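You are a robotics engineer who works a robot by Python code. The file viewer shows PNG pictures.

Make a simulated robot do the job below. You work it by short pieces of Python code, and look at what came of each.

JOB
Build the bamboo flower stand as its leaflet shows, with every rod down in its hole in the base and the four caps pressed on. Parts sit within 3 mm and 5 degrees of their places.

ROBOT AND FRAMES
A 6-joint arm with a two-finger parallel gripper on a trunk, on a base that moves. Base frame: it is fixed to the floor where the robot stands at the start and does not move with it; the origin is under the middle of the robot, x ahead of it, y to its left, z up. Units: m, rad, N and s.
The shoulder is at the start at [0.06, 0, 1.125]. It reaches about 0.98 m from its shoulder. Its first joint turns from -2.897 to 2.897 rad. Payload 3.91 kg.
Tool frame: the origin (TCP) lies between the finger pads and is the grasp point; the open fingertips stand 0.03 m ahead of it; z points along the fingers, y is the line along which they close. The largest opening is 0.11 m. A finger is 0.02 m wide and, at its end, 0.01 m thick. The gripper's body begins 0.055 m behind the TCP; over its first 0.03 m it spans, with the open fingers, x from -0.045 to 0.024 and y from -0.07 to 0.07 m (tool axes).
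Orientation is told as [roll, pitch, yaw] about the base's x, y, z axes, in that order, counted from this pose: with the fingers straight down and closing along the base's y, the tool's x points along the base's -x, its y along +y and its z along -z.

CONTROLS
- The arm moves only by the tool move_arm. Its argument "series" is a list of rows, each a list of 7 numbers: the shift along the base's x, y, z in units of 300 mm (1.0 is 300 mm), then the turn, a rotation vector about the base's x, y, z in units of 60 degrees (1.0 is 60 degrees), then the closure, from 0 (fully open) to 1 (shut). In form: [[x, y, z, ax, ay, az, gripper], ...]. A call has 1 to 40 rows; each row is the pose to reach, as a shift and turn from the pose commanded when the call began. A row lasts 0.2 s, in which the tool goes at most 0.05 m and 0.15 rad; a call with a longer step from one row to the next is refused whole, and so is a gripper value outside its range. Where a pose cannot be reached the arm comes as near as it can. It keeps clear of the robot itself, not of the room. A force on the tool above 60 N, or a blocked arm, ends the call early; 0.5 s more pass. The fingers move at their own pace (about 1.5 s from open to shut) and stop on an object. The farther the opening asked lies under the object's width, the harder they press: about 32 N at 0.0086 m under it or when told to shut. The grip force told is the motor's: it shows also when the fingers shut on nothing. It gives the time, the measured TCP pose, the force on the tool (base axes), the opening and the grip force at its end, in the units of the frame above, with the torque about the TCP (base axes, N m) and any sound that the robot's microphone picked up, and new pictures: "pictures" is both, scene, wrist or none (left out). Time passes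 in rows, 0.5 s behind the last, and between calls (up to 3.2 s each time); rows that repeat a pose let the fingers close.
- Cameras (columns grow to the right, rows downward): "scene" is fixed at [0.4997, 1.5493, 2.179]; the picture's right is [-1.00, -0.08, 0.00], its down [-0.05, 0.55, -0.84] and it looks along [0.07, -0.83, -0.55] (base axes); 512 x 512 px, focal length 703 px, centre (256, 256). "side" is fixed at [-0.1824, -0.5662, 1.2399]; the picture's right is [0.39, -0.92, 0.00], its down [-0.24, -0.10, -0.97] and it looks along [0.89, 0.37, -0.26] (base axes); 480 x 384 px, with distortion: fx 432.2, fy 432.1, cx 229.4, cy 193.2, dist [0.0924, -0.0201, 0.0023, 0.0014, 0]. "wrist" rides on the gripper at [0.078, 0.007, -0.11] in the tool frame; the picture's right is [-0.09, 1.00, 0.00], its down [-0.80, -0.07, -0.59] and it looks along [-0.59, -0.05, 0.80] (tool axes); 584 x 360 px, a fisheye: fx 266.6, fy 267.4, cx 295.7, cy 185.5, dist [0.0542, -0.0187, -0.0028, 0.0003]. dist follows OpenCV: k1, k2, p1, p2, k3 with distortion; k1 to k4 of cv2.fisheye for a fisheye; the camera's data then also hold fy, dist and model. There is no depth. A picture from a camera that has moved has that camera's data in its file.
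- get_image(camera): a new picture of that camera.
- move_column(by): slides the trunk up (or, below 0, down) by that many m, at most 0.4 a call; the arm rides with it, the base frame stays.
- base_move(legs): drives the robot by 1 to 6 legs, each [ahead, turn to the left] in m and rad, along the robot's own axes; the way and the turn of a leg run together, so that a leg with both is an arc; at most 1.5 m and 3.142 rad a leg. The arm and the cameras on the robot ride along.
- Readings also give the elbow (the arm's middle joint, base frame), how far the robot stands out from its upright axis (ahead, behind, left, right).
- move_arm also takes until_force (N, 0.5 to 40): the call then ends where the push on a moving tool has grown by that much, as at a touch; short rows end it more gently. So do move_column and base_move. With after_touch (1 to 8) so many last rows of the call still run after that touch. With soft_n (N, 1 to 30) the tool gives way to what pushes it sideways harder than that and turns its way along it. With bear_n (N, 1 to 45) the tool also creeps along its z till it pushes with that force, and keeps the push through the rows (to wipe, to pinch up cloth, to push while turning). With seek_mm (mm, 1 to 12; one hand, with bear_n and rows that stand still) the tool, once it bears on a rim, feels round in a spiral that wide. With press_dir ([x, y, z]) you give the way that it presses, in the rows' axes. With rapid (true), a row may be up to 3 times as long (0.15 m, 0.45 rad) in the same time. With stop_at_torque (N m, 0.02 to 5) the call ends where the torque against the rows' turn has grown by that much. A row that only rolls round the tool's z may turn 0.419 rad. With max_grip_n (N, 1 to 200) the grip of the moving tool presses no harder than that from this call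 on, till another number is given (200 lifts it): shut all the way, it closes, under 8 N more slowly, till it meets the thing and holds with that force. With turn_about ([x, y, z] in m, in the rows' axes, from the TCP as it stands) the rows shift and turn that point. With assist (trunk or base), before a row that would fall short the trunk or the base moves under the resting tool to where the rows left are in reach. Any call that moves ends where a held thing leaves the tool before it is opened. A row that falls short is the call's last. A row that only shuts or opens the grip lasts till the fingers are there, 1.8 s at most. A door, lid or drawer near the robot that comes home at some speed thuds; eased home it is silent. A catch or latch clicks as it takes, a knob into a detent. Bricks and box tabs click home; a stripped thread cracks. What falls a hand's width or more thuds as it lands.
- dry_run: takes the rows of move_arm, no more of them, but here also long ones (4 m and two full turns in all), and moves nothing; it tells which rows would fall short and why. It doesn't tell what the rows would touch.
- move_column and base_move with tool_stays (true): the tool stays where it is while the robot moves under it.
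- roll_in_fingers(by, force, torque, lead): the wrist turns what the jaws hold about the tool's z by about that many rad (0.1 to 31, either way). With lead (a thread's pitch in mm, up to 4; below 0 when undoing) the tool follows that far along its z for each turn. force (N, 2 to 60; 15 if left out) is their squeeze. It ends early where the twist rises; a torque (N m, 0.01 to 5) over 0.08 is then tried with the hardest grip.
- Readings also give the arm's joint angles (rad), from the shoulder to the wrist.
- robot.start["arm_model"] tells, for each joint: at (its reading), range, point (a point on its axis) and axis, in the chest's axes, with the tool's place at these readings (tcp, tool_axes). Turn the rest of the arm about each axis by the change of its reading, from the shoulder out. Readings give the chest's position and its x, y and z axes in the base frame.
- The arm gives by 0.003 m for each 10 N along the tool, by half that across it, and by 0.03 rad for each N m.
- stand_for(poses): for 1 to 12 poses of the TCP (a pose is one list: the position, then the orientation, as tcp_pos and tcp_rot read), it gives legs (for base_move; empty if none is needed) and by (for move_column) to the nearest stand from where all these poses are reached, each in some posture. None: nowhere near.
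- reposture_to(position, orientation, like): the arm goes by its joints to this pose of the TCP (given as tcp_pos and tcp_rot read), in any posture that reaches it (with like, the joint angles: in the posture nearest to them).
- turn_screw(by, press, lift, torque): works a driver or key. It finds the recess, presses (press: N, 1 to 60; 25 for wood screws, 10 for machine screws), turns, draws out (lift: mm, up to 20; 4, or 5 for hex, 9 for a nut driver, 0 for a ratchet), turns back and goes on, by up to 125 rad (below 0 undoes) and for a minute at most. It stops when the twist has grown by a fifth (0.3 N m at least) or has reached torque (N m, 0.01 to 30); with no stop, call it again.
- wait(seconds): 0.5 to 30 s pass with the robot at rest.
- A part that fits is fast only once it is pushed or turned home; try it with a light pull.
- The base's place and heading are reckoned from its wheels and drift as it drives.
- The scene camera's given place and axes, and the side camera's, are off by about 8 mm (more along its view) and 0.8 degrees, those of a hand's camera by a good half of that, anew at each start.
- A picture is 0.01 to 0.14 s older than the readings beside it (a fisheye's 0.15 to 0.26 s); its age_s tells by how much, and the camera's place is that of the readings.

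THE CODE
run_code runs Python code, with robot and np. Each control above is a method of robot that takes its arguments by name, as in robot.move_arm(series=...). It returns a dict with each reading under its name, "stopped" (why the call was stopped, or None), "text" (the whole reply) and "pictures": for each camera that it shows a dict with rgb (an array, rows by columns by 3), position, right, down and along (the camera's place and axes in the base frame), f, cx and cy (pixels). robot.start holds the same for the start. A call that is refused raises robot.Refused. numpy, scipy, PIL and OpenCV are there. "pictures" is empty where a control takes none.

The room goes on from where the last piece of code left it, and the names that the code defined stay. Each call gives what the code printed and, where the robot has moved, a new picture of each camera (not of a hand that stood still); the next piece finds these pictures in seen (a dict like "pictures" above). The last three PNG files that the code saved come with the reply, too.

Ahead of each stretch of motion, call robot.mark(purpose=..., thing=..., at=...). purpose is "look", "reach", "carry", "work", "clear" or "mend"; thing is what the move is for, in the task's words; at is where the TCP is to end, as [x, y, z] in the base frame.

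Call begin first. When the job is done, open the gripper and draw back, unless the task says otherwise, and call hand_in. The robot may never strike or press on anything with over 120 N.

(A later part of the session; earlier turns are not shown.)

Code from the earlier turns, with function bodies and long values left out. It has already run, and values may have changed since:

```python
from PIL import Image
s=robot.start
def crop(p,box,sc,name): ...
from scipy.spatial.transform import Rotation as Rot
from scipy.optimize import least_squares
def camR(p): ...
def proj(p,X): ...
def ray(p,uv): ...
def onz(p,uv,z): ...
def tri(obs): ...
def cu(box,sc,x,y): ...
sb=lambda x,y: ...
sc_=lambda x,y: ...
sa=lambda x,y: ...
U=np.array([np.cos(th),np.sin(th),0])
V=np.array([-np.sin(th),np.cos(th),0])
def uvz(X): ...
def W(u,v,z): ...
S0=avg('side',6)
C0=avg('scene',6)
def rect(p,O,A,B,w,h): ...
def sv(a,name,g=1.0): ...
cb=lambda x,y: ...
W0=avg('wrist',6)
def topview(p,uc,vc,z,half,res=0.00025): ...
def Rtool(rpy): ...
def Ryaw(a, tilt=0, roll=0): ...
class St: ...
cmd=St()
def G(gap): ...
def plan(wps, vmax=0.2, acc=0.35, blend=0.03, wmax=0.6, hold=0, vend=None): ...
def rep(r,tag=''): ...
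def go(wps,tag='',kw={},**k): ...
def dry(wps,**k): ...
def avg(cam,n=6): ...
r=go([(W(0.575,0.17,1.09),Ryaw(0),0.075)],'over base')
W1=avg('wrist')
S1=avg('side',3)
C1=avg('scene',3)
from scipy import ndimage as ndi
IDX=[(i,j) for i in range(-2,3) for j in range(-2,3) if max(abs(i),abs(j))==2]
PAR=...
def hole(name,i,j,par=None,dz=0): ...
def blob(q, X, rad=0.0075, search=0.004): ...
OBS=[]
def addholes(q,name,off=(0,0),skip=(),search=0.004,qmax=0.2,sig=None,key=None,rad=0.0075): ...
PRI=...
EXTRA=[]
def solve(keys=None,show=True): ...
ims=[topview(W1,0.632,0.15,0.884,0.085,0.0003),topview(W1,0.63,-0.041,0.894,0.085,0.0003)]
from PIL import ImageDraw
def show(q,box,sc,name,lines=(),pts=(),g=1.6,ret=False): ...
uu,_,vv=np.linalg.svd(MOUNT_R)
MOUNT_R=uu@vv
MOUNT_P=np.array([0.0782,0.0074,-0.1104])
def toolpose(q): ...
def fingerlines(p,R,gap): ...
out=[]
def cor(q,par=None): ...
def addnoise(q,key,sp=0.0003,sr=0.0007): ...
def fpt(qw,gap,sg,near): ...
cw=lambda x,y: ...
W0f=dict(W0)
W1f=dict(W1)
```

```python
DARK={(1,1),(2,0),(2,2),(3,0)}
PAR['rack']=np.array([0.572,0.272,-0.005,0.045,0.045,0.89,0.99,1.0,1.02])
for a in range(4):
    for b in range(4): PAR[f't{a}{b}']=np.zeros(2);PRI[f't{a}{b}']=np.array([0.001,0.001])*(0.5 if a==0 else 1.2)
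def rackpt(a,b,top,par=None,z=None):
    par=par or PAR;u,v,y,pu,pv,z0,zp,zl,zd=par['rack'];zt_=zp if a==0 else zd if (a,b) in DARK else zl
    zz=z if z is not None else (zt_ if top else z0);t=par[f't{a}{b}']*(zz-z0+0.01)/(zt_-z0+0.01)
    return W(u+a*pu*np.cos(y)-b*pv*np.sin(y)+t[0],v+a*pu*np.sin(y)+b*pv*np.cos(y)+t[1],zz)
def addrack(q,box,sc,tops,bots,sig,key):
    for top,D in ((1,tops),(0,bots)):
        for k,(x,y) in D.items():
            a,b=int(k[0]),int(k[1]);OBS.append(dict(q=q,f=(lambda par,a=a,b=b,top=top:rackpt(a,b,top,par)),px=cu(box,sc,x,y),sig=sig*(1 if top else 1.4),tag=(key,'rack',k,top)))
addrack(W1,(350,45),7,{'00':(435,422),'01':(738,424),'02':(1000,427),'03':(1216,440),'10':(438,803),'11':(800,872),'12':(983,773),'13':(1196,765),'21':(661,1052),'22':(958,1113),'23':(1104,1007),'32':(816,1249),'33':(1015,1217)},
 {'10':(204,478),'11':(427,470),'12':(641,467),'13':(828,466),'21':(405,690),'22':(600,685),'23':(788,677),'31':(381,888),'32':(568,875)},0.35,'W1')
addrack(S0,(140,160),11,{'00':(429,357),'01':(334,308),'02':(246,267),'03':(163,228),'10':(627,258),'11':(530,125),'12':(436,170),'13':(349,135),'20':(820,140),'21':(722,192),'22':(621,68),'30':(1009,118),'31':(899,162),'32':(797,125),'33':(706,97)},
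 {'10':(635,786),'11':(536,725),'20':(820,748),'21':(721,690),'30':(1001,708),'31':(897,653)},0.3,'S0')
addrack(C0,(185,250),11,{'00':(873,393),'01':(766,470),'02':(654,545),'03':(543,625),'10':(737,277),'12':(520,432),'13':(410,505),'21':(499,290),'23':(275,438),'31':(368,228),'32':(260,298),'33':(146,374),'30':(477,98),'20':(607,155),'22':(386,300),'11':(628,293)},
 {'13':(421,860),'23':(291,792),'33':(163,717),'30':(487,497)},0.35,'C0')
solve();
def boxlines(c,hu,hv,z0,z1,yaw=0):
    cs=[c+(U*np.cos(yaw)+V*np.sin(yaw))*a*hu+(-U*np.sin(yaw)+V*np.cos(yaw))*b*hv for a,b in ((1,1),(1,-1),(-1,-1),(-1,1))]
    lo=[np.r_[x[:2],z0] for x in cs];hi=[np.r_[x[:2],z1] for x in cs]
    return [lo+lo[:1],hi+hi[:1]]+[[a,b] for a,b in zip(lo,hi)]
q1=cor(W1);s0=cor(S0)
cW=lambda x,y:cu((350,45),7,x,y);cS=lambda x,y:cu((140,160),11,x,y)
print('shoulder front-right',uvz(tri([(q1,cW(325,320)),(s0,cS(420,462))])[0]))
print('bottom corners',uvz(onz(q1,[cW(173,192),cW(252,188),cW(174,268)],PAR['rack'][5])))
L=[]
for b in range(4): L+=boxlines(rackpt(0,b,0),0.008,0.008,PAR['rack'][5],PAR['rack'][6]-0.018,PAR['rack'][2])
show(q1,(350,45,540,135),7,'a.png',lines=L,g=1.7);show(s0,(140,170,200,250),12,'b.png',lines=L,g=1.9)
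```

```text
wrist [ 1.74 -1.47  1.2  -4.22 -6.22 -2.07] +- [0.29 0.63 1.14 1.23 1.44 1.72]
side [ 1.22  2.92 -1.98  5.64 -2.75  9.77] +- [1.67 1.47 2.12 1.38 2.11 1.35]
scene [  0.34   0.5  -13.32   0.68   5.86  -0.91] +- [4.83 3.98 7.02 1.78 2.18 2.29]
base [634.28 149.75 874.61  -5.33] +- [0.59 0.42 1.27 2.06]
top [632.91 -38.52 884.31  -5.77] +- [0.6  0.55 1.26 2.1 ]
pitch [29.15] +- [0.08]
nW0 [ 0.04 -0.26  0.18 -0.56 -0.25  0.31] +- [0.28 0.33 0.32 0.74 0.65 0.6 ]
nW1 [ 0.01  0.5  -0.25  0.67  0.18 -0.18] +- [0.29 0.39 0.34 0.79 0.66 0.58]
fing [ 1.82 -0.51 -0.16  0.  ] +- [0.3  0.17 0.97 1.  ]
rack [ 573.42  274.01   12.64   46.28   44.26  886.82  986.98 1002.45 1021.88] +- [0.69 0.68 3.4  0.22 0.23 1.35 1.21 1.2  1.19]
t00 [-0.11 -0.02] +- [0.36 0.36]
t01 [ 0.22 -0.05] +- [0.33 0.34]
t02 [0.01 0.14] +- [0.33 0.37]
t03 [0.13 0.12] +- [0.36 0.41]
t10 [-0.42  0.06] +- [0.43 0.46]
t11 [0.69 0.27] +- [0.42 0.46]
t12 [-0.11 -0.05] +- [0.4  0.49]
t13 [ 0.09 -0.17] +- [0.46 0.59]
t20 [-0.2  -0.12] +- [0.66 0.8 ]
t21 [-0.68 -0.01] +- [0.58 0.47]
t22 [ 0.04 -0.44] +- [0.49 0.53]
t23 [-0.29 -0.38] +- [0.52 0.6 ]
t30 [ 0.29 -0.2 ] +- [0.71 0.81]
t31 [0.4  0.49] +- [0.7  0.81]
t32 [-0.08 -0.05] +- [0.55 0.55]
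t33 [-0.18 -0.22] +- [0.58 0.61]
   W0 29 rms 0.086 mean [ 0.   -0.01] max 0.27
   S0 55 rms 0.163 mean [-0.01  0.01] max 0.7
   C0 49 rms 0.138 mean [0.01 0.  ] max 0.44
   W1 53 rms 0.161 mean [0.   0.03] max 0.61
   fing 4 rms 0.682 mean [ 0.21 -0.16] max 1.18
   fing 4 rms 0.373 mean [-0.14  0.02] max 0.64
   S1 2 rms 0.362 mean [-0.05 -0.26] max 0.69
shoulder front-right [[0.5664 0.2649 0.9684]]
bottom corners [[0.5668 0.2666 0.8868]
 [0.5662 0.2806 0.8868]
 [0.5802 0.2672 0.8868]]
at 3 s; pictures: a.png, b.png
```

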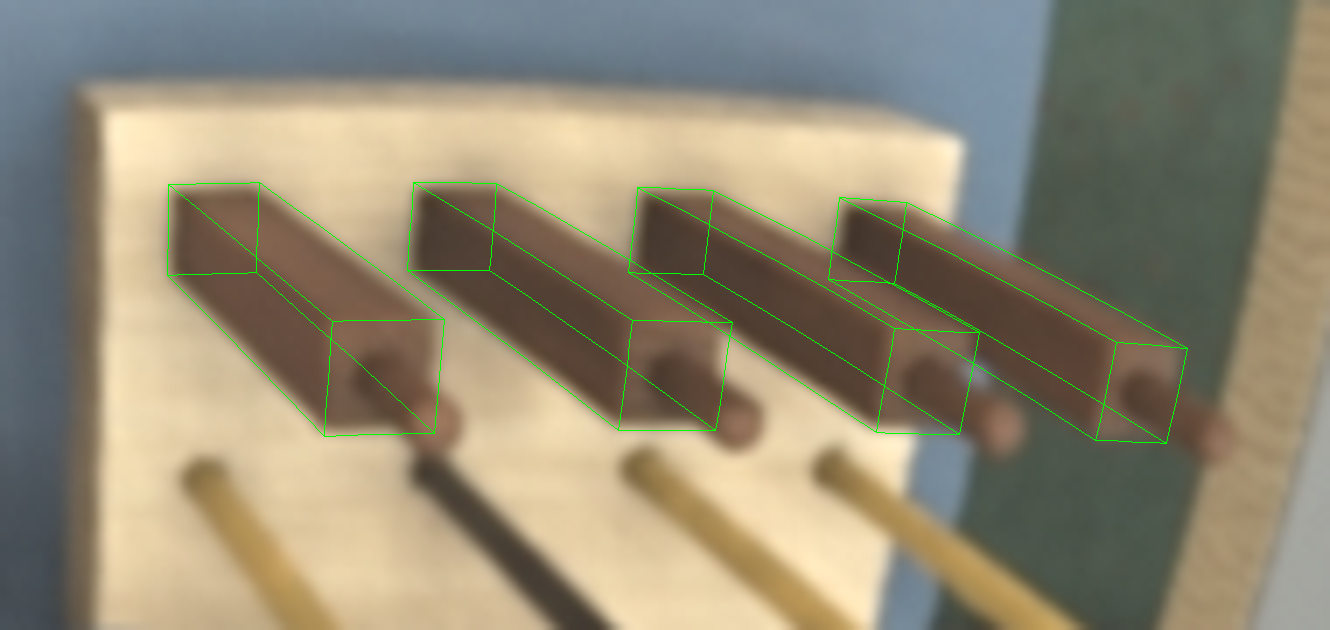

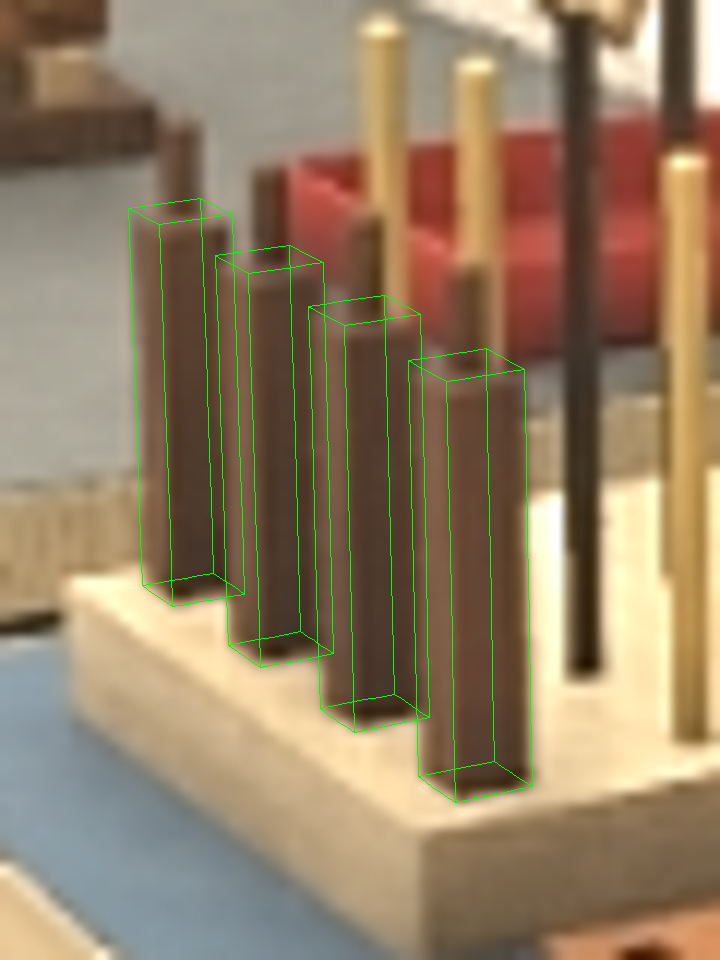

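```python
ry=np.degrees(PAR['rack'][2]);X=rackpt(0,0,1,z=0.955)
r=go([(np.r_[X[:2],1.07]-0.02*V,Ryaw(ry),0.04),(np.r_[X[:2],1.02],Ryaw(ry),0.030)],'above post0')
W2=avg('wrist');addnoise(W2,'W2')
def chk(q,r):
    p,R=toolpose(q);print('cam-tool vs cmd',(uvz(p-cmd.p)[0]*1000).round(2),(uvz(Rot.from_matrix(R@cmd.R.T).as_rotvec())[0]*1000).round(2))
chk(W2,r)
for q in (W0,W1):
    p,R=toolpose(q);print((uvz(p-q['cp'])[0]*1000).round(2),(uvz(Rot.from_matrix(R@q['cR'].T).as_rotvec())[0]*1000).round(2))
L=[]
for b in range(4): L+=boxlines(rackpt(0,b,0),0.007,0.007,PAR['rack'][5],PAR['rack'][6]-0.02,PAR['rack'][2])
show(cor(W2),(100,20,450,240),4,'a.png',lines=L,pts=[hole('base',*k) for k in IDX]+[rackpt(a,b,t) for a in range(4) for b in range(4) for t in (0,1)],g=1.7)
```

```text
above post0 t=5.3 uvz=[0.5733 0.275  1.0204] dcmd=[-0.   1.   0.4] drot=[-3.   2.  -0.5] F=[-0.2  0.2  0.9] T=[0.   0.01 0.01] gap=0.0301 gf=0.0 chest=1.1253 stop=None
    ["joints allow a turn about the tool's z of: [2.443, -3.316]"]
cam-tool vs cmd [0.6  2.06 0.23] [-3.15  2.45 -2.59]
[-0.42  0.73  1.09] [-0.69 -0.32 -0.95]
[-0.81 -0.03  0.2 ] [-3.25  2.86  1.05]
at 5 s; pictures: scene, wrist, side, a.png
```

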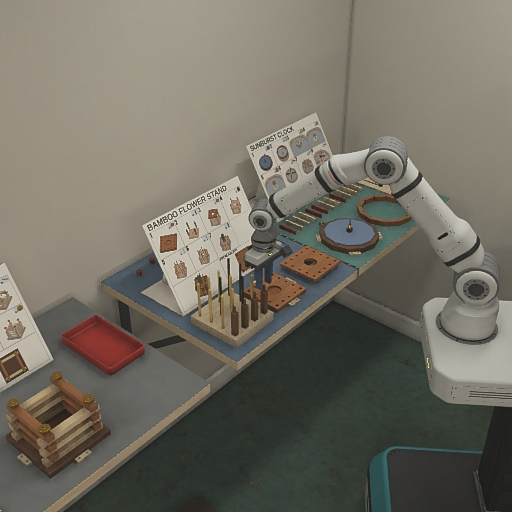

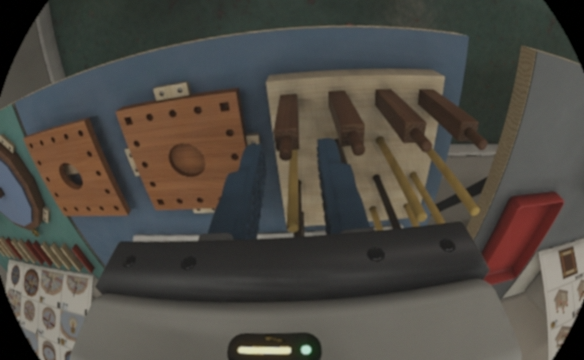

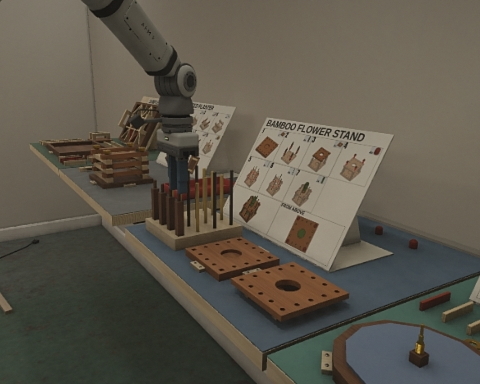

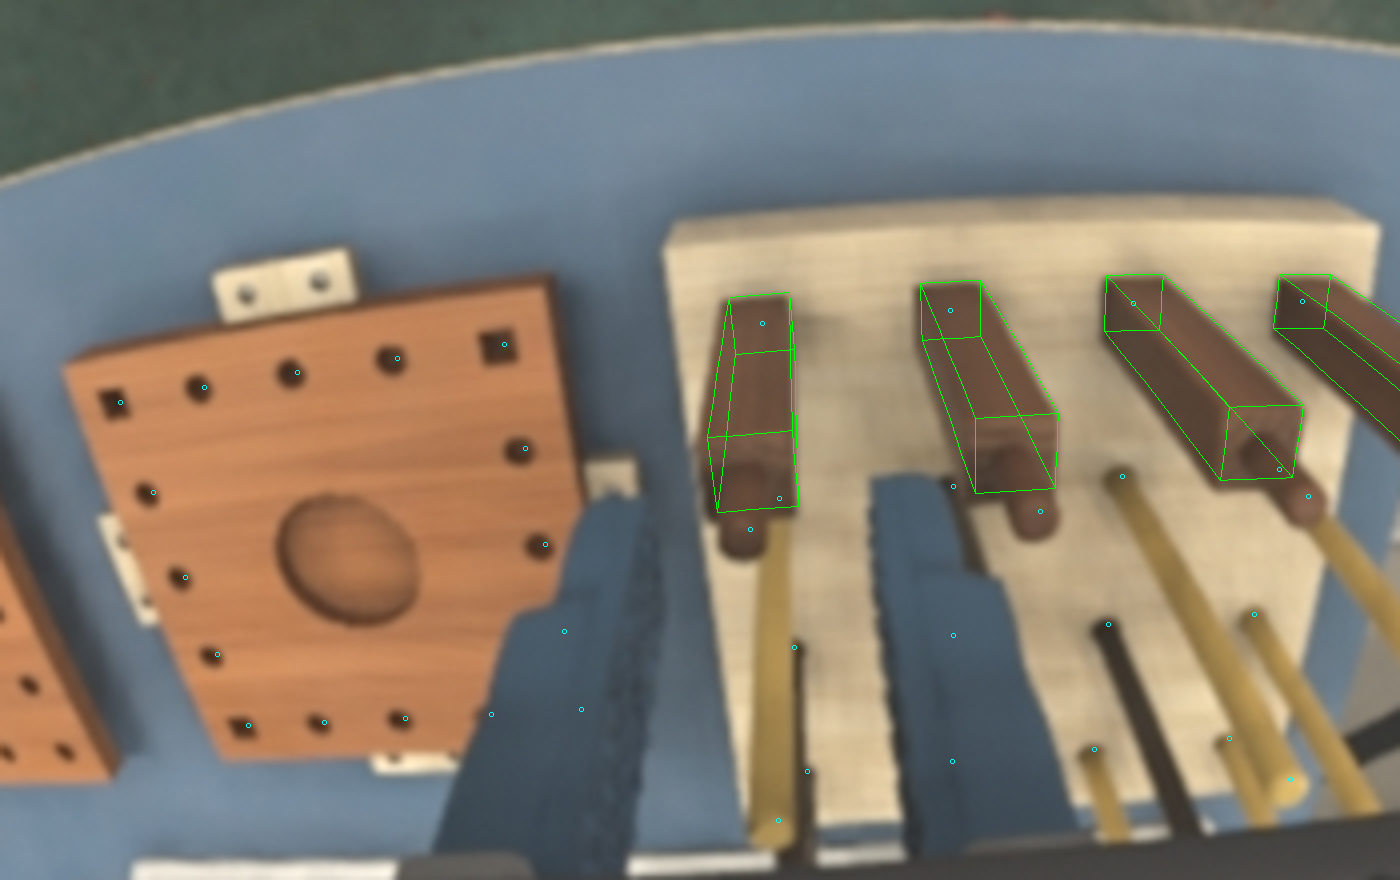

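```python
addholes(W2,'base',skip=[(1,2),(2,2),(2,1)],key='W2');addholes(W2,'top',key='W2')
addrack(W2,(100,20),4,{'00':(743,537),'01':(1033,518),'02':(1305,503),'10':(771,828),'12':(1288,786)},{'12':(1118,479),'22':(1105,627),'23':(1251,617),'32':(1091,752)},0.45,'W2')
W2f=dict(W2);W2f['_nonoise']=True
for sg,near,x,y in [(1,1,871,480),(1,-1,873,600)]: OBS.append(dict(q=W2f,f=fpt(W2,0.0301,sg,near),px=cu((100,20),4,x,y),sig=0.6,tag=('fing',)))
def brief(R=None):
    for k in PAR:
        if k[0]!='t' or k=='top': print(k,(PAR[k]*1000).round(2))
R_=solve(show=False);brief();print(R_.cost)
sav={k:v.copy() for k,v in PAR.items()}
for sp,sr in ((0.00002,0.00005),(0.0006,0.0015)):
    for k in ('nW0','nW1','nW2'): PRI[k]=np.r_[[sp]*3,[sr]*3]
    R_=solve(show=False);print('---',sp,R_.cost);brief()
```

```text
W2 base 12
W2 top 16
wrist [ 1.83 -1.88  2.54 -3.41 -5.89 -3.12]
side [-0.73  2.46  1.88  5.78 -4.9   9.38]
scene [-2.4   0.24 -2.8   0.56  4.26 -2.01]
base [633.98 149.37 875.79  -7.65]
top [632.21 -37.94 885.43  -7.99]
pitch [28.99]
nW0 [ 0.04 -0.07  0.28 -0.19 -0.08 -0.01]
nW1 [-0.24  0.83 -0.9   0.32  1.18 -0.75]
fing [ 1.32 -0.52 -0.22 -0.  ]
rack [ 573.76  273.12   11.55   46.03   44.03  887.79  987.56 1002.91 1022.25]
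nW2 [ 0.16 -0.26  0.08 -0.06 -0.94  0.81]
78.53546162785852
--- 2e-05 185.80985560003222
wrist [ 1.22 -2.35  5.7  -1.03 -8.13 -4.04]
side [-1.45  3.45  7.29  5.71 -6.    9.44]
scene [ 1.63  0.31 17.33  1.1   6.28 -3.61]
base [634.78 150.19 875.43  -7.38]
top [633.25 -35.85 884.3   -8.29]
pitch [28.77]
nW0 [ 0.01  0.    0.01 -0.   -0.03  0.  ]
nW1 [-0.03  0.04 -0.03  0.04  0.26 -0.  ]
fing [ 0.49 -0.76 -0.28 -0.  ]
rack [ 574.72  272.4    12.42   45.67   43.66  887.83  986.46 1001.76 1020.96]
nW2 [ 0.01 -0.03  0.01 -0.04 -0.05  0.  ]
--- 0.0006 71.25139494491708
wrist [ 1.83 -1.89  2.54 -3.35 -5.98 -2.85]
side [-0.57  2.39  1.84  5.8  -4.7   9.6 ]
scene [-2.16  0.27 -3.44  0.54  4.42 -1.74]
base [634.02 149.42 875.8   -7.3 ]
top [632.31 -37.9  885.47  -7.66]
pitch [29.]
nW0 [ 0.06 -0.06  0.37 -0.15  0.04  0.1 ]
nW1 [-0.26  0.91 -1.    0.26  0.99 -0.87]
fing [ 1.32 -0.52 -0.22 -0.  ]
rack [ 573.75  273.19   11.85   46.05   44.06  887.78  987.57 1002.93 1022.28]
nW2 [ 0.17 -0.31 -0.03  0.05 -1.16  0.92]
at 5 s; pictures: none, as the robot has not moved
```

```python
EXTRA.append(lambda par:np.r_[(par['pitch']-0.029)/0.00001,(par['rack'][3:5]-[0.046,0.044])/0.00003])
for k in ('nW0','nW1','nW2'): PRI[k]=np.r_[[0.0006]*3,[0.0012]*3]
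solve(show=False);brief()
def truetool(q):
    par=dict(PAR);par['wrist']=np.zeros(6);return toolpose(cor(q,par))
def err(q,pr=True):
    p,R=truetool(q);e=p-q['cp'];er=Rot.from_matrix(R@q['cR'].T).as_rotvec()
    if pr: print('true',uvz(p)[0],'true-cmd',(uvz(e)[0]*1000).round(2),(uvz(er)[0]*1000).round(1))
    return e,er
for q in (W0,W1,W2): err(q)
def localize(q,key,objs=(('base',()),),extra=(),keep=True):
    # pose of this wrist picture from the known hole patterns
    addnoise(q,key,0.0007,0.0014);n0=len(OBS)
    for it in range(2):
        del OBS[n0:]
        for name,skip in objs: addholes_q(q,name,skip,key)
        for o in extra: OBS.append(o)
        g=OBS[n0:];X=np.array([o['f'](PAR) for o in g]);px=np.array([o['px'] for o in g]);sg=np.array([o['sig'] for o in g])[:,None]
        def f(x):
            par=dict(PAR);par[q['nk']]=x;return np.r_[((proj(cor(q,par),X)-px)/sg).ravel(),x/PRI[q['nk']]]
        R=least_squares(f,PAR[q['nk']],loss='soft_l1',f_scale=1.5,x_scale=0.001);PAR[q['nk']]=R.x
    rs=proj(cor(q),X)-px;print(key,len(g),'pts rms',np.sqrt((rs**2).mean()).round(2),'max',np.abs(rs).max().round(2),end=' ')
    if not keep: del OBS[n0:]
    return err(q)
def handmask(q,X,gap,held=0.0):
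    # True where the point is hidden by hand parts (rough)
    p,R=truetool(q);c=(cor(q)['position']-p)@R;x=(X-p)@R
    ts=np.linspace(0,1,300)[:,None];Pp=c+(x-c)*ts;m=0.004
    fin=(np.abs(Pp[:,0])<0.011+m)&(Pp[:,2]<0.03+m)&(Pp[:,2]>-0.06)&(np.abs(Pp[:,1])>gap/2-m)&(np.abs(Pp[:,1])<gap/2+np.where(Pp[:,2]<0.004,0.018,0.012)+m)
    body=(np.abs(Pp[:,0])<0.024+m)&(Pp[:,2]<-0.053)&(np.abs(Pp[:,1])<0.072)
    h=(np.abs(Pp[:,0])<0.007+m)&(np.abs(Pp[:,1])<0.007+m)&(Pp[:,2]<held+m)&(Pp[:,2]>-0.01) if held else False
    return bool((fin|body|h).any())
def addholes_q(q,name,skip,key):
    qc=cor(q)
    for (i,j) in IDX:
        if (i,j) in skip: continue
        X=hole(name,i,j);px=proj(qc,X)[0]
        if not(25<px[0]<560 and 5<px[1]<235) or handmask(q,X,q.get('gap',0.03),q.get('held',0)): continue
        b=blob(qc,X,search=0.003,rad=0.007)
        if b is None or b[1]>0.15 or b[2]<0.35: continue
        OBS.append(dict(q=q,f=(lambda par,name=name,i=i,j=j:hole(name,i,j,par)),px=b[0],sig=0.15,tag=(key,name,i,j)))
ry=np.degrees(PAR['rack'][2]);X=rackpt(0,0,1,z=0.955)
CORR=Rot.from_rotvec(0.003*U-0.002*V).as_matrix()
tgt=np.r_[X[:2],0.972]-0.0012*V
r=go([(tgt,CORR@Ryaw(ry),0.030)],'at post0',vmax=0.08)
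W3=avg('wrist');W3['gap']=0.03
localize(W3,'W3',(('base',()),('top',())));print(uvz(X))
L=[]
for b in range(4): L+=boxlines(rackpt(0,b,0),0.007,0.007,PAR['rack'][5],PAR['rack'][6]-0.02,PAR['rack'][2])
show(cor(W3),(100,20,450,240),4,'a.png',lines=L,pts=[hole('base',*k) for k in IDX]+[rackpt(a,b,t) for a in range(4) for b in range(4) for t in (0,1)],g=1.7)
```

```text
wrist [ 1.84 -1.89  2.54 -3.35 -5.93 -2.81]
side [-0.52  2.42  1.85  5.76 -4.64  9.6 ]
scene [-2.11  0.25 -3.14  0.54  4.43 -1.74]
base [634.01 149.41 875.82  -7.3 ]
top [632.3  -37.9  885.49  -7.65]
pitch [29.]
nW0 [ 0.06 -0.07  0.35 -0.13  0.02  0.07]
nW1 [-0.27  0.93 -1.01  0.21  0.97 -0.86]
fing [ 1.32 -0.52 -0.22 -0.  ]
rack [ 573.78  273.24   11.88   46.     44.    887.83  987.59 1002.96 1022.31]
nW2 [ 0.19 -0.3  -0.01  0.02 -1.08  0.9 ]
true [0.4295 0.0316 1.1743] true-cmd [-0.33  0.85  0.76] [-0.8 -0.2 -0.9]
true [0.5743 0.1696 1.0916] true-cmd [-0.68 -0.43  1.58] [-3.5  2.7 -0.2]
true [0.5737 0.2764 1.0201] true-cmd [0.38 2.41 0.06] [-2.8  2.4 -1.2]
at post0 t=6.8 uvz=[0.5712 0.2715 0.9732] dcmd=[-2.5 -0.5  1.2] drot=[-2.   1.   0.2] F=[-0.3 -1.1  0.7] T=[ 0.01 -0.03  0.  ] gap=0.0301 gf=0.0 chest=1.1254 stop=None
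    ["joints allow a turn about the tool's z of: [2.618, -3.316]"]
W3 20 pts rms 0.09 max 0.2 true [0.5734 0.2729 0.9737] true-cmd [-0.29  0.92  1.74] [-2.3  0.7  0.2]
[[0.5737 0.2732 0.955 ]]
at 7 s; pictures: scene, wrist, side, a.png
```

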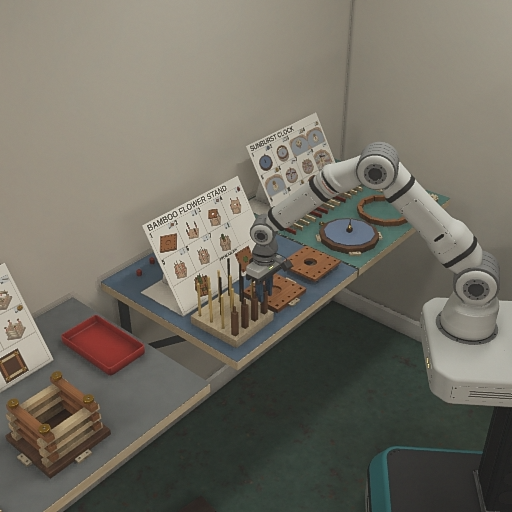

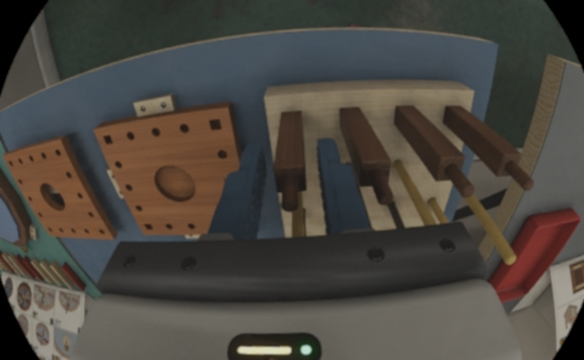

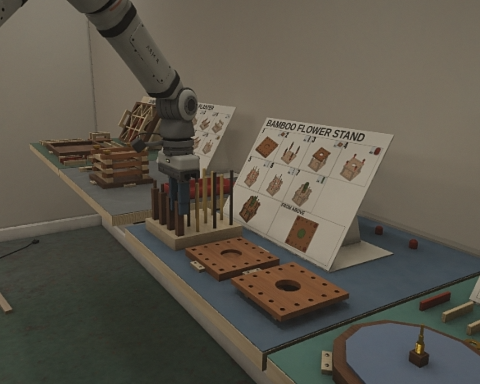

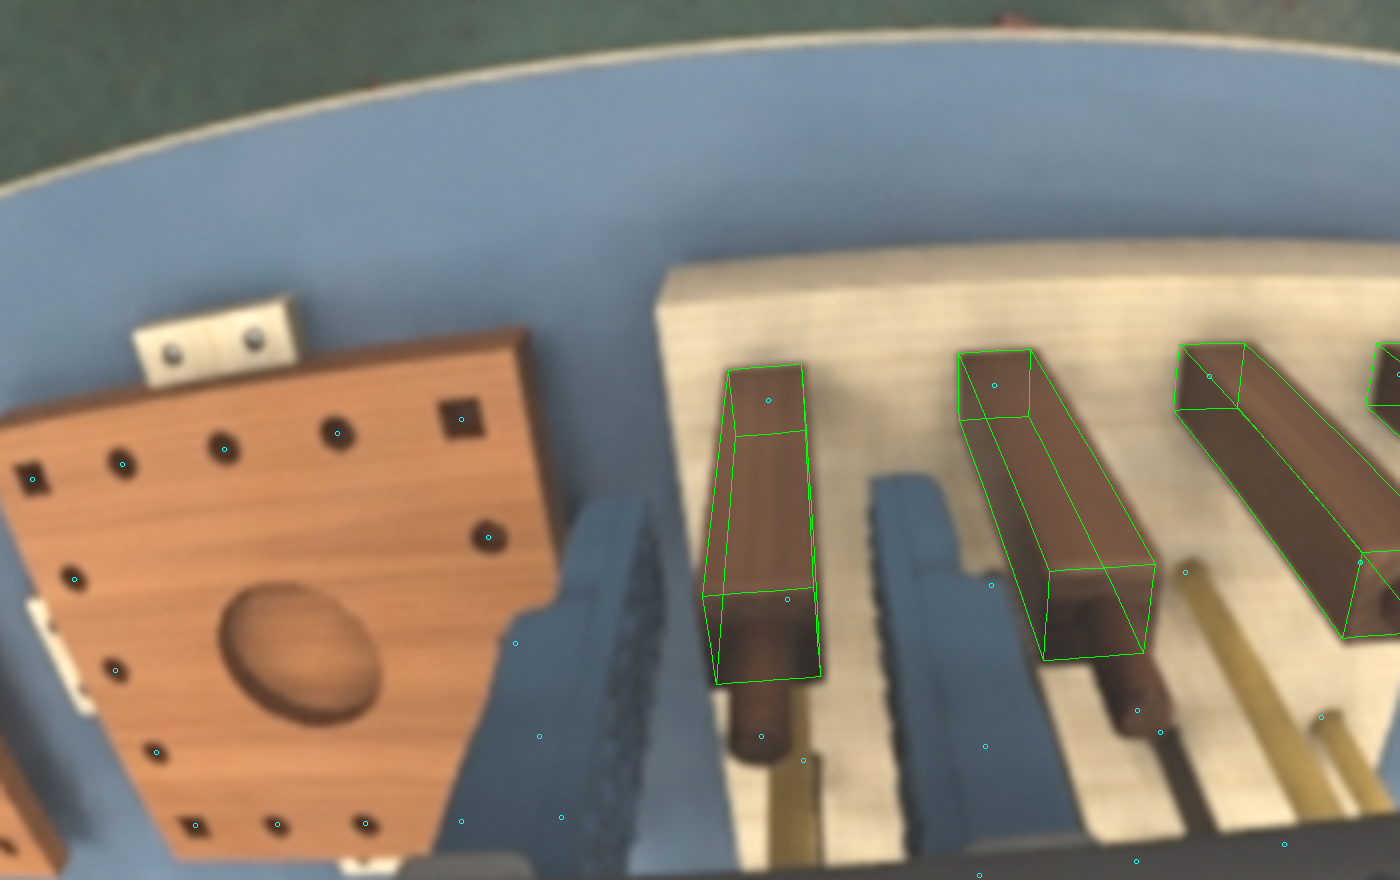

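```python
def grip(gap,tag='grip',**kw):
    r=robot.move_arm(series=[[0,0,0,0,0,0,G(gap)]],**kw);cmd.gap=gap;rep(r,tag);return r
E=np.array(W(-0.0003,0.0009,0.0012))
r=grip(0.0)
W4=avg('wrist');W4['gap']=0.012;W4['held']=0.09;localize(W4,'W4',(('base',()),('top',())),keep=False)
p,R=truetool(W4)
HELD=(rackpt(0,0,0)-p)@R;print('shoulder in tool',HELD)
by=np.degrees(PAR['base'][3]);H=hole('base',2,-2)
robot.mark(purpose='carry',thing='first post',at=list(H+[0,0,0.086]))
Rb=CORR@Ryaw(by)
tg=H+[0,0,0.022]-Ryaw(by)@HELD-E
a=cmd.p+[0,0,0.04]
r=go([(a,None,None),(a-0.06*V,None,None),(tg+[0,0,0.02],Rb,None),(tg,Rb,None)],'hover',vmax=0.15,blend=[0.015,0.04,0.015])
W5=avg('wrist');W5['gap']=0.012;W5['held']=0.1;localize(W5,'W5',(('base',()),('top',())));S5=avg('side',3)
def postlines(q,held,ten=0.012):
    p,R=truetool(q);L=[]
    for h,z0,z1 in ((0.007,0,-0.08),(0.004,0,ten)):
        cs=[np.array([a*h,b*h,0])+held for a,b in ((1,1),(1,-1),(-1,-1),(-1,1))]
        lo=[p+R@(c+[0,0,z0]) for c in cs];hi=[p+R@(c+[0,0,z1]) for c in cs];L+=[lo+lo[:1],hi+hi[:1]]+[[a,b] for a,b in zip(lo,hi)]
    return L
L=postlines(W5,HELD)
show(cor(W5),(230,70,400,200),7,'a.png',lines=L,pts=[hole('base',*k) for k in IDX],g=1.7)
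show(cor(S5),(235,185,305,270),12,'b.png',lines=L,pts=[hole('base',*k) for k in IDX],g=1.9)
```

```text
grip t=7.5 uvz=[0.5713 0.2716 0.973 ] dcmd=[-2.4 -0.5  1. ] drot=[-2.   1.   0.2] F=[-0.4  0.2  1.2] T=[ 0.02  0.03 -0.02] gap=0.0153 gf=31.3 chest=1.1253 stop=None
    ['mean force: [-0.16, -0.1, 0.27]', "joints allow a turn about the tool's z of: [2.618, -3.316]"]
W4 20 pts rms 0.08 max 0.19 true [0.5739 0.273  0.9734] true-cmd [0.2  0.93 1.37] [-0.  -1.5 -1. ]
shoulder in tool [0.0004 0.     0.0855]
hover t=10.9 uvz=[0.6912 0.091  0.9818] dcmd=[-1.1  1.  -0.3] drot=[-1.   3.   0.4] F=[ 0.  -0.4  0.4] T=[ 0.03 -0.   -0.01] gap=0.0152 gf=31.7 chest=1.1253 stop=None
    ["joints allow a turn about the tool's z of: [2.793, -2.967]"]
code7:17: RuntimeWarning: invalid value encountered in power
  a=uvz(X)[0];T=topview(q,a[0],a[1],a[2],half,res)[:,:,0]**2.2
numpy/_core/fromnumeric.py:3860: RuntimeWarning: Mean of empty slice.
  return _methods._mean(a, axis=axis, dtype=dtype,
numpy/_core/_methods.py:144: RuntimeWarning: invalid value encountered in divide
  ret = ret.dtype.type(ret / rcount)
numpy/_core/_methods.py:222: RuntimeWarning: Degrees of freedom <= 0 for slice
  ret = _var(a, axis=axis, dtype=dtype, out=out, ddof=ddof,
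numpy/_core/_methods.py:180: RuntimeWarning: invalid value encountered in divide
  arrmean = um.true_divide(arrmean, div, out=arrmean,
numpy/_core/_methods.py:214: RuntimeWarning: invalid value encountered in divide
  ret = ret.dtype.type(ret / rcount)
code7:25: RuntimeWarning: Mean of empty slice.
  qual=np.std(T[ring])/bg;con=1-T[d<0.0015].mean()/bg
Traceback (most recent call last):
  File "code14", line 15, in <module>
    W5=avg('wrist');W5['gap']=0.012;W5['held']=0.1;localize(W5,'W5',(('base',()),('top',())));S5=avg('side',3)
                                                   ~~~~~~~~^^^^^^^^^^^^^^^^^^^^^^^^^^^^^^^^^^
  File "code13", line 22, in localize
    R=least_squares(f,PAR[q['nk']],loss='soft_l1',f_scale=1.5,x_scale=0.001);PAR[q['nk']]=R.x
ValueError: Residuals are not finite in the initial point.
at 11 s; pictures: scene, wrist, side
```

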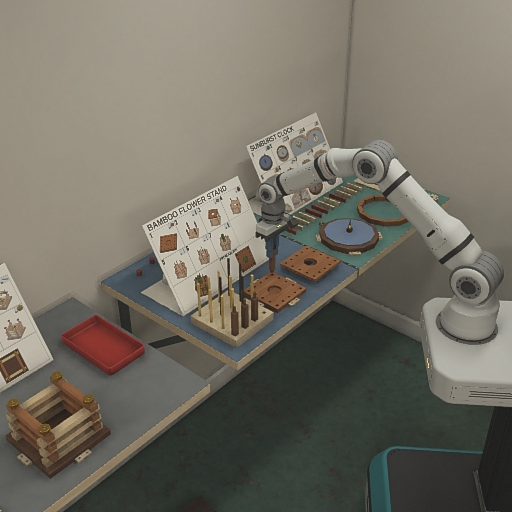

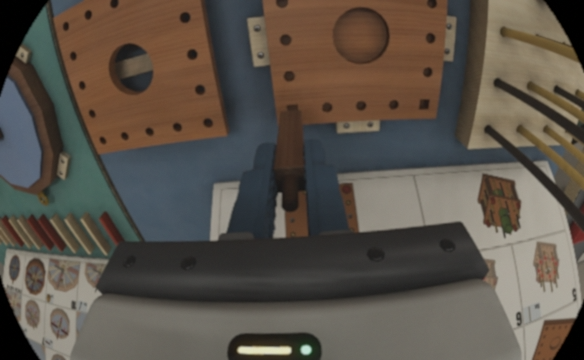

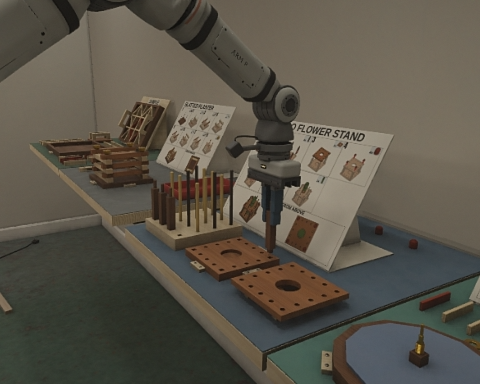

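```python
_blob=blob
import warnings;warnings.filterwarnings('ignore')
def blob(q,X,**k):
    try: b=_blob(q,X,**k)
    except Exception: return None
    return None if b is None or not np.all(np.isfinite(np.r_[b[0],b[1],b[2]])) else b
OBS[:]=[o for o in OBS if o['tag'][0]!='W5']
localize(W5,'W5',(('base',()),('top',())));S5=avg('side',3)
def postlines(q,held,ten=0.012):
    p,R=truetool(q);L=[]
    for h,z0,z1 in ((0.0075,0,-0.08),(0.004,0,ten)):
        cs=[np.array([a*h,b*h,0])+held for a,b in ((1,1),(1,-1),(-1,-1),(-1,1))]
        lo=[p+R@(c+[0,0,z0]) for c in cs];hi=[p+R@(c+[0,0,z1]) for c in cs];L+=[lo+lo[:1],hi+hi[:1]]+[[a,b] for a,b in zip(lo,hi)]
    return L
L=postlines(W5,HELD);p,R=truetool(W5);print('tenon-hole',uvz(p+R@(HELD+[0,0,0.01])-H)*1000)
show(cor(W5),(230,70,400,200),7,'a.png',lines=L,pts=[hole('base',*k) for k in IDX],g=1.7)
Image.fromarray(np.hstack([show(cor(S5),(245,205,295,270),14,None,lines=LL,pts=[hole('base',*k) for k in IDX],g=1.9,ret=True) for LL in (L,[])])).save('b.png')
show(cor(W5),(440,20,584,240),5,'c.png',g=1.3)
```

```text
W5 19 pts rms 0.12 max 0.27 true [0.6923 0.0903 0.9816] true-cmd [ 0.05  0.23 -0.5 ] [-3.8  2.   0.7]
tenon-hole [[ 0.3518 -0.7413 10.2969]]
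at 11 s; pictures: a.png, b.png, c.png
```

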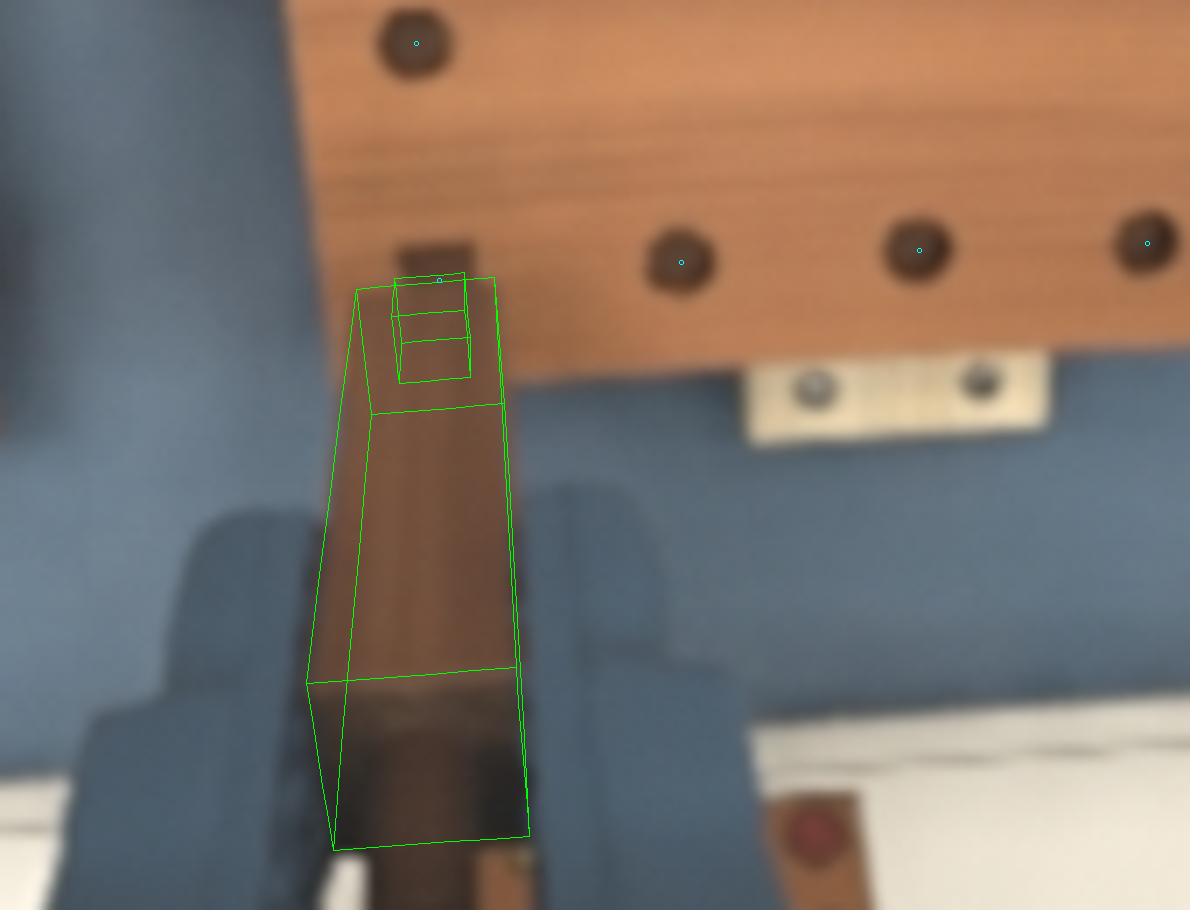

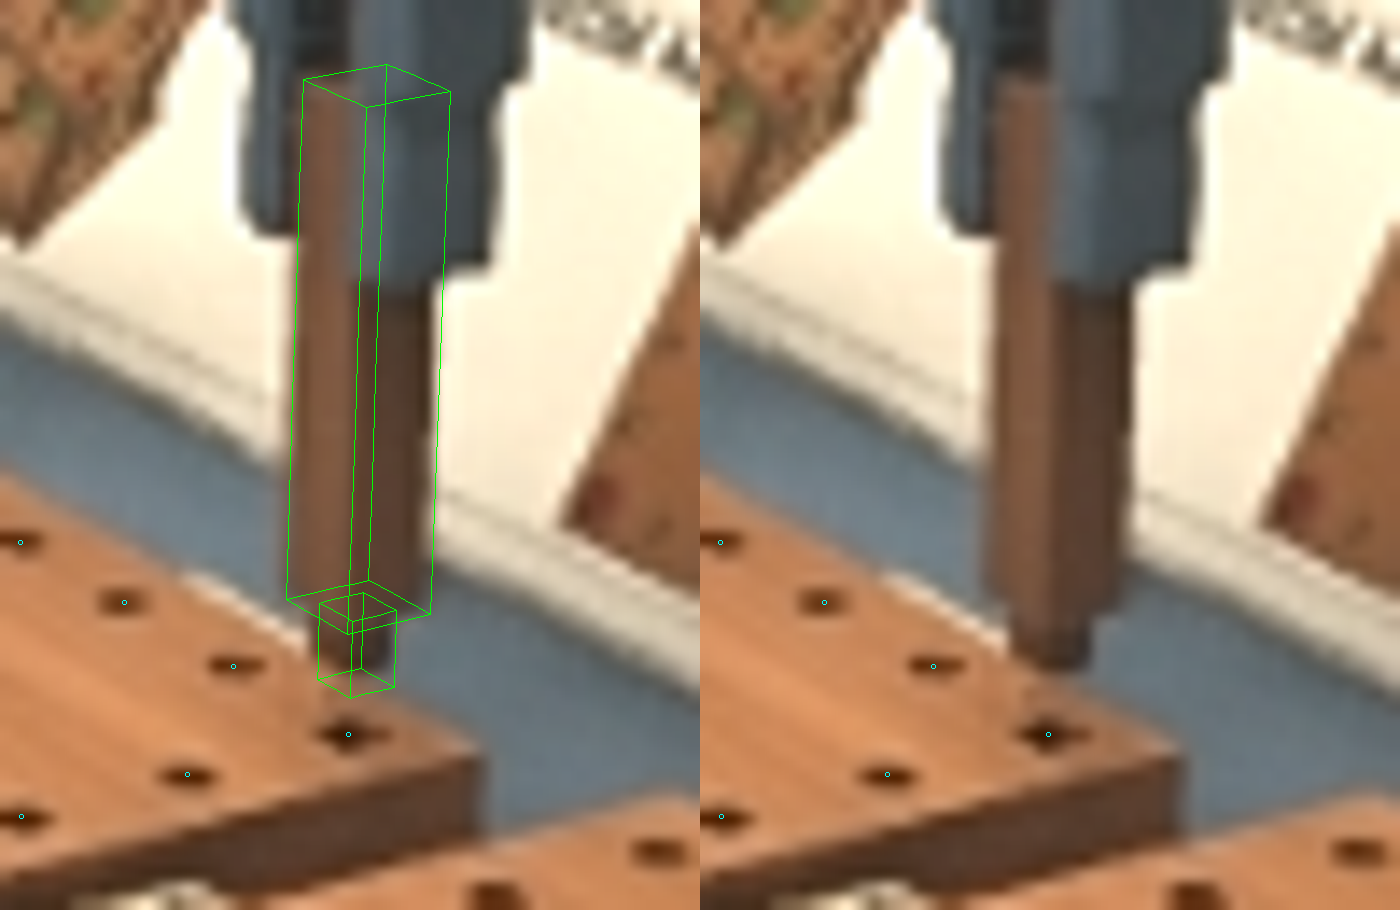

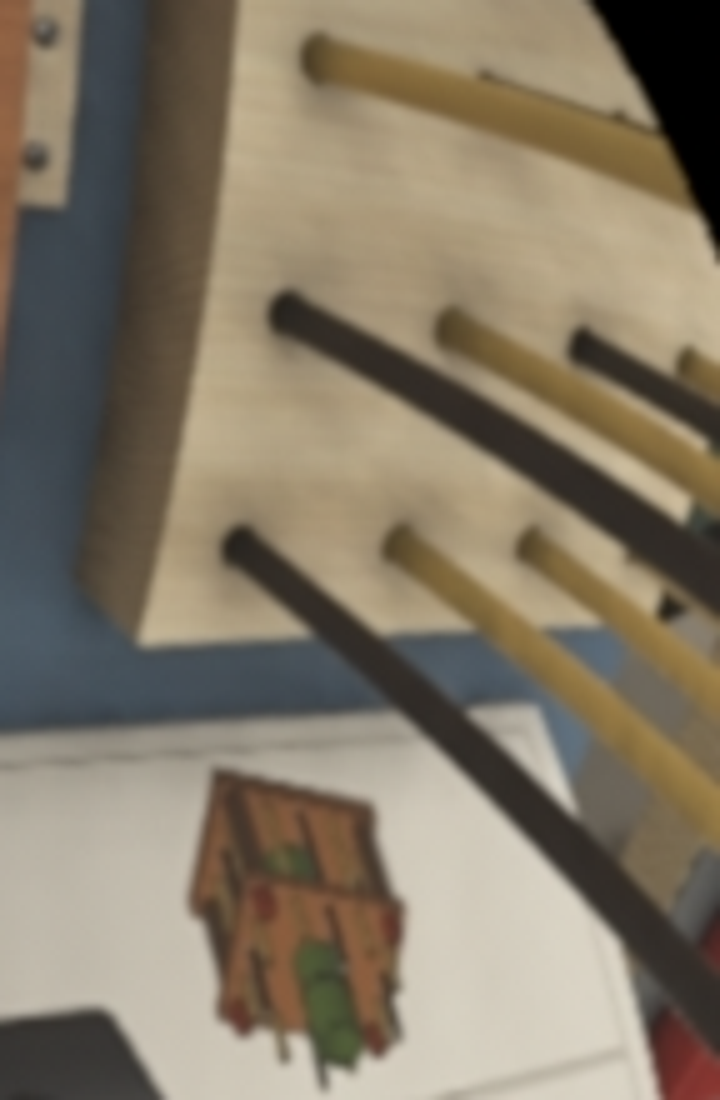

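```python
def down(d_fast,d_slow,force,step=0.0015,lat=np.zeros(3),tag='down',fast=0.005,**kw):
    zs=list(np.linspace(0,d_fast,max(1,int(np.ceil(d_fast/fast)))+1)[1:]) if d_fast>0 else []
    nf=max(len(zs),1)
    zs+=list(d_fast+np.linspace(0,d_slow,int(np.ceil(d_slow/step))+1)[1:]) if d_slow>0 else []
    rows=[[float(x) for x in np.r_[(lat*min(1,(k+1)/nf)+[0,0,-z])/0.3,0,0,0,G(cmd.gap)]] for k,z in enumerate(zs)]
    r=robot.move_arm(series=rows,until_force=force,**kw)
    if r['stopped'] is None: cmd.p=cmd.p+lat+[0,0,-zs[-1]]
    else: cmd.p=np.r_[(cmd.p+lat)[:2],r['tcp_pos'][2]]
    rep(r,tag);return r
NK=[5]
def look(objs=(('base',()),('top',())),gap=None,held=0.0,keep=False,n=4):
    NK[0]+=1;q=avg('wrist',n);q['gap']=gap if gap is not None else max(cmd.gap,0.006);q['held']=held
    localize(q,f'W{NK[0]}',objs,keep=keep)
    if not keep: 
        q['pose']=truetool(q)
    return q
robot.mark(purpose='work',thing='first post',at=list(H+[0,0,0.0855]))
r=down(0.010,0.016,12)
q=look(gap=0.012,held=0.1);p,R=truetool(q);print('shoulder-hole',uvz(p+R@HELD-H)*1000)
Sx=avg('side',2)
show(cor(Sx),(245,205,295,270),14,'b.png',pts=[hole('base',*k) for k in IDX],g=1.9)
```

```text
down t=13.7 uvz=[0.6903 0.0904 0.9602] dcmd=[-2.   0.3  4.1] drot=[-0.  -2.   2.4] F=[-0.1  1.   8.1] T=[0.06 0.   0.01] gap=0.0152 gf=31.7 chest=1.1255 stop=None
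    ["joints allow a turn about the tool's z of: [2.793, -2.967]"]
W6 19 pts rms 0.15 max 0.32 true [0.6922 0.091  0.9601] true-cmd [-0.06  0.97  3.96] [-3.1  0.6  0.3]
shoulder-hole [[ 0.3559  0.0609 -1.2384]]
at 14 s; pictures: scene, wrist, side, b.png
```

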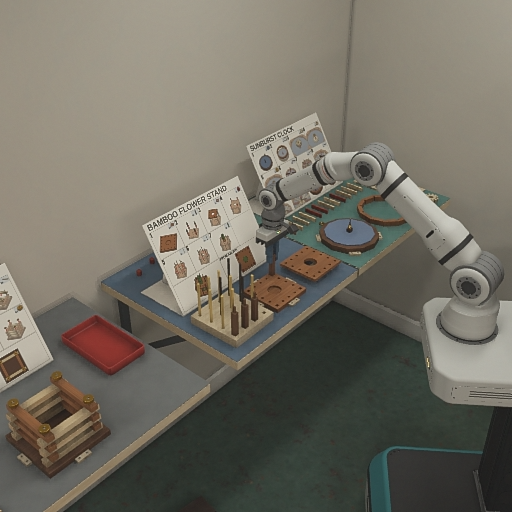

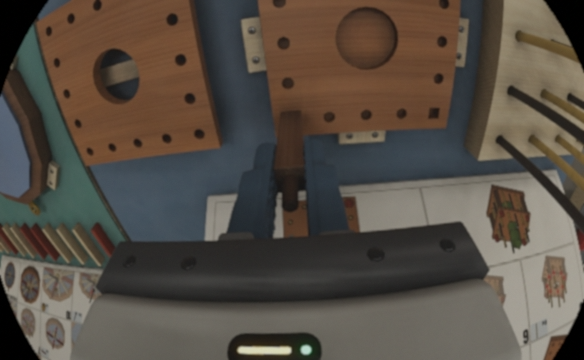

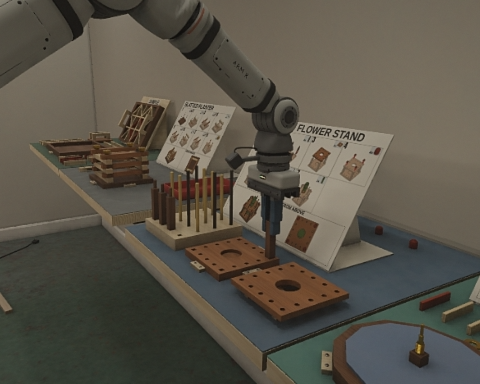

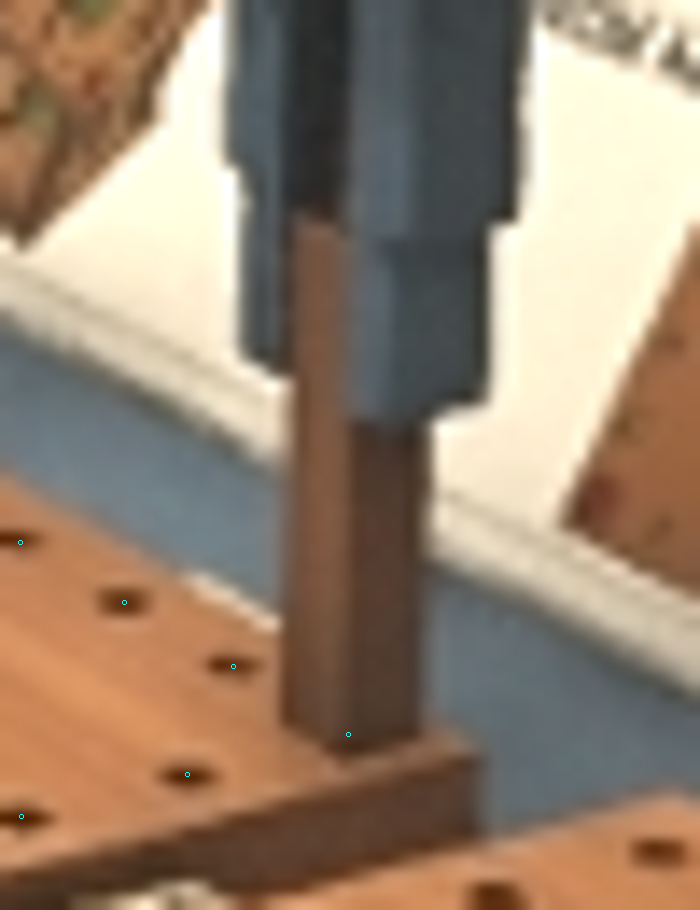

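```python
def dz(d,n=2,hold=2,tag='dz',**kw):
    rows=[[0,0,float(d*(k+1)/n/0.3),0,0,0,G(cmd.gap)] for k in range(n)];rows+=[rows[-1]]*hold
    r=robot.move_arm(series=rows,**kw)
    if r['stopped'] is None: cmd.p=cmd.p+[0,0,d]
    else: cmd.p=np.r_[cmd.p[:2],r['tcp_pos'][2]]
    rep(r,tag);return r
r=dz(-0.004,tag='press')
q=look(gap=0.012,held=0.1);p,R=truetool(q);print('shoulder-hole',uvz(p+R@HELD-H)*1000)
r=dz(0.0095,n=3,tag='pull')
q=look(gap=0.012,held=0.1);p,R=truetool(q);print('shoulder-hole',uvz(p+R@HELD-H)*1000)
```

```text
press t=14.6 uvz=[0.6908 0.0902 0.9601] dcmd=[-1.5  0.2  8. ] drot=[1.  5.  2.4] F=[-2.   0.9 14. ] T=[0.11 0.15 0.01] gap=0.0152 gf=32.2 chest=1.124 stop=None
    ['mean force: [-1.08, 2.23, 13.68]', "joints allow a turn about the tool's z of: [2.793, -2.967]"]
W7 19 pts rms 0.15 max 0.38 true [0.6925 0.0908 0.96  ] true-cmd [0.16 0.76 7.85] [-0.9  2.8  0.2]
shoulder-hole [[ 0.3921  0.0402 -1.3544]]
pull t=15.7 uvz=[0.6907 0.0908 0.9615] dcmd=[-1.6  0.8 -0.1] drot=[-3.   4.   2.4] F=[-0.8 -1.3  0. ] T=[-0.    0.02  0.03] gap=0.0152 gf=31.3 chest=1.125 stop=None
    ['mean force: [-0.04, 0.21, 0.07]', "joints allow a turn about the tool's z of: [2.793, -2.967]"]
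W8 19 pts rms 0.24 max 0.78 true [0.6929 0.0909 0.9607] true-cmd [ 0.61  0.86 -0.92] [-4.1  3.4  1. ]
shoulder-hole [[ 0.7943 -0.1312 -0.6202]]
at 16 s; pictures: scene, wrist, side
```

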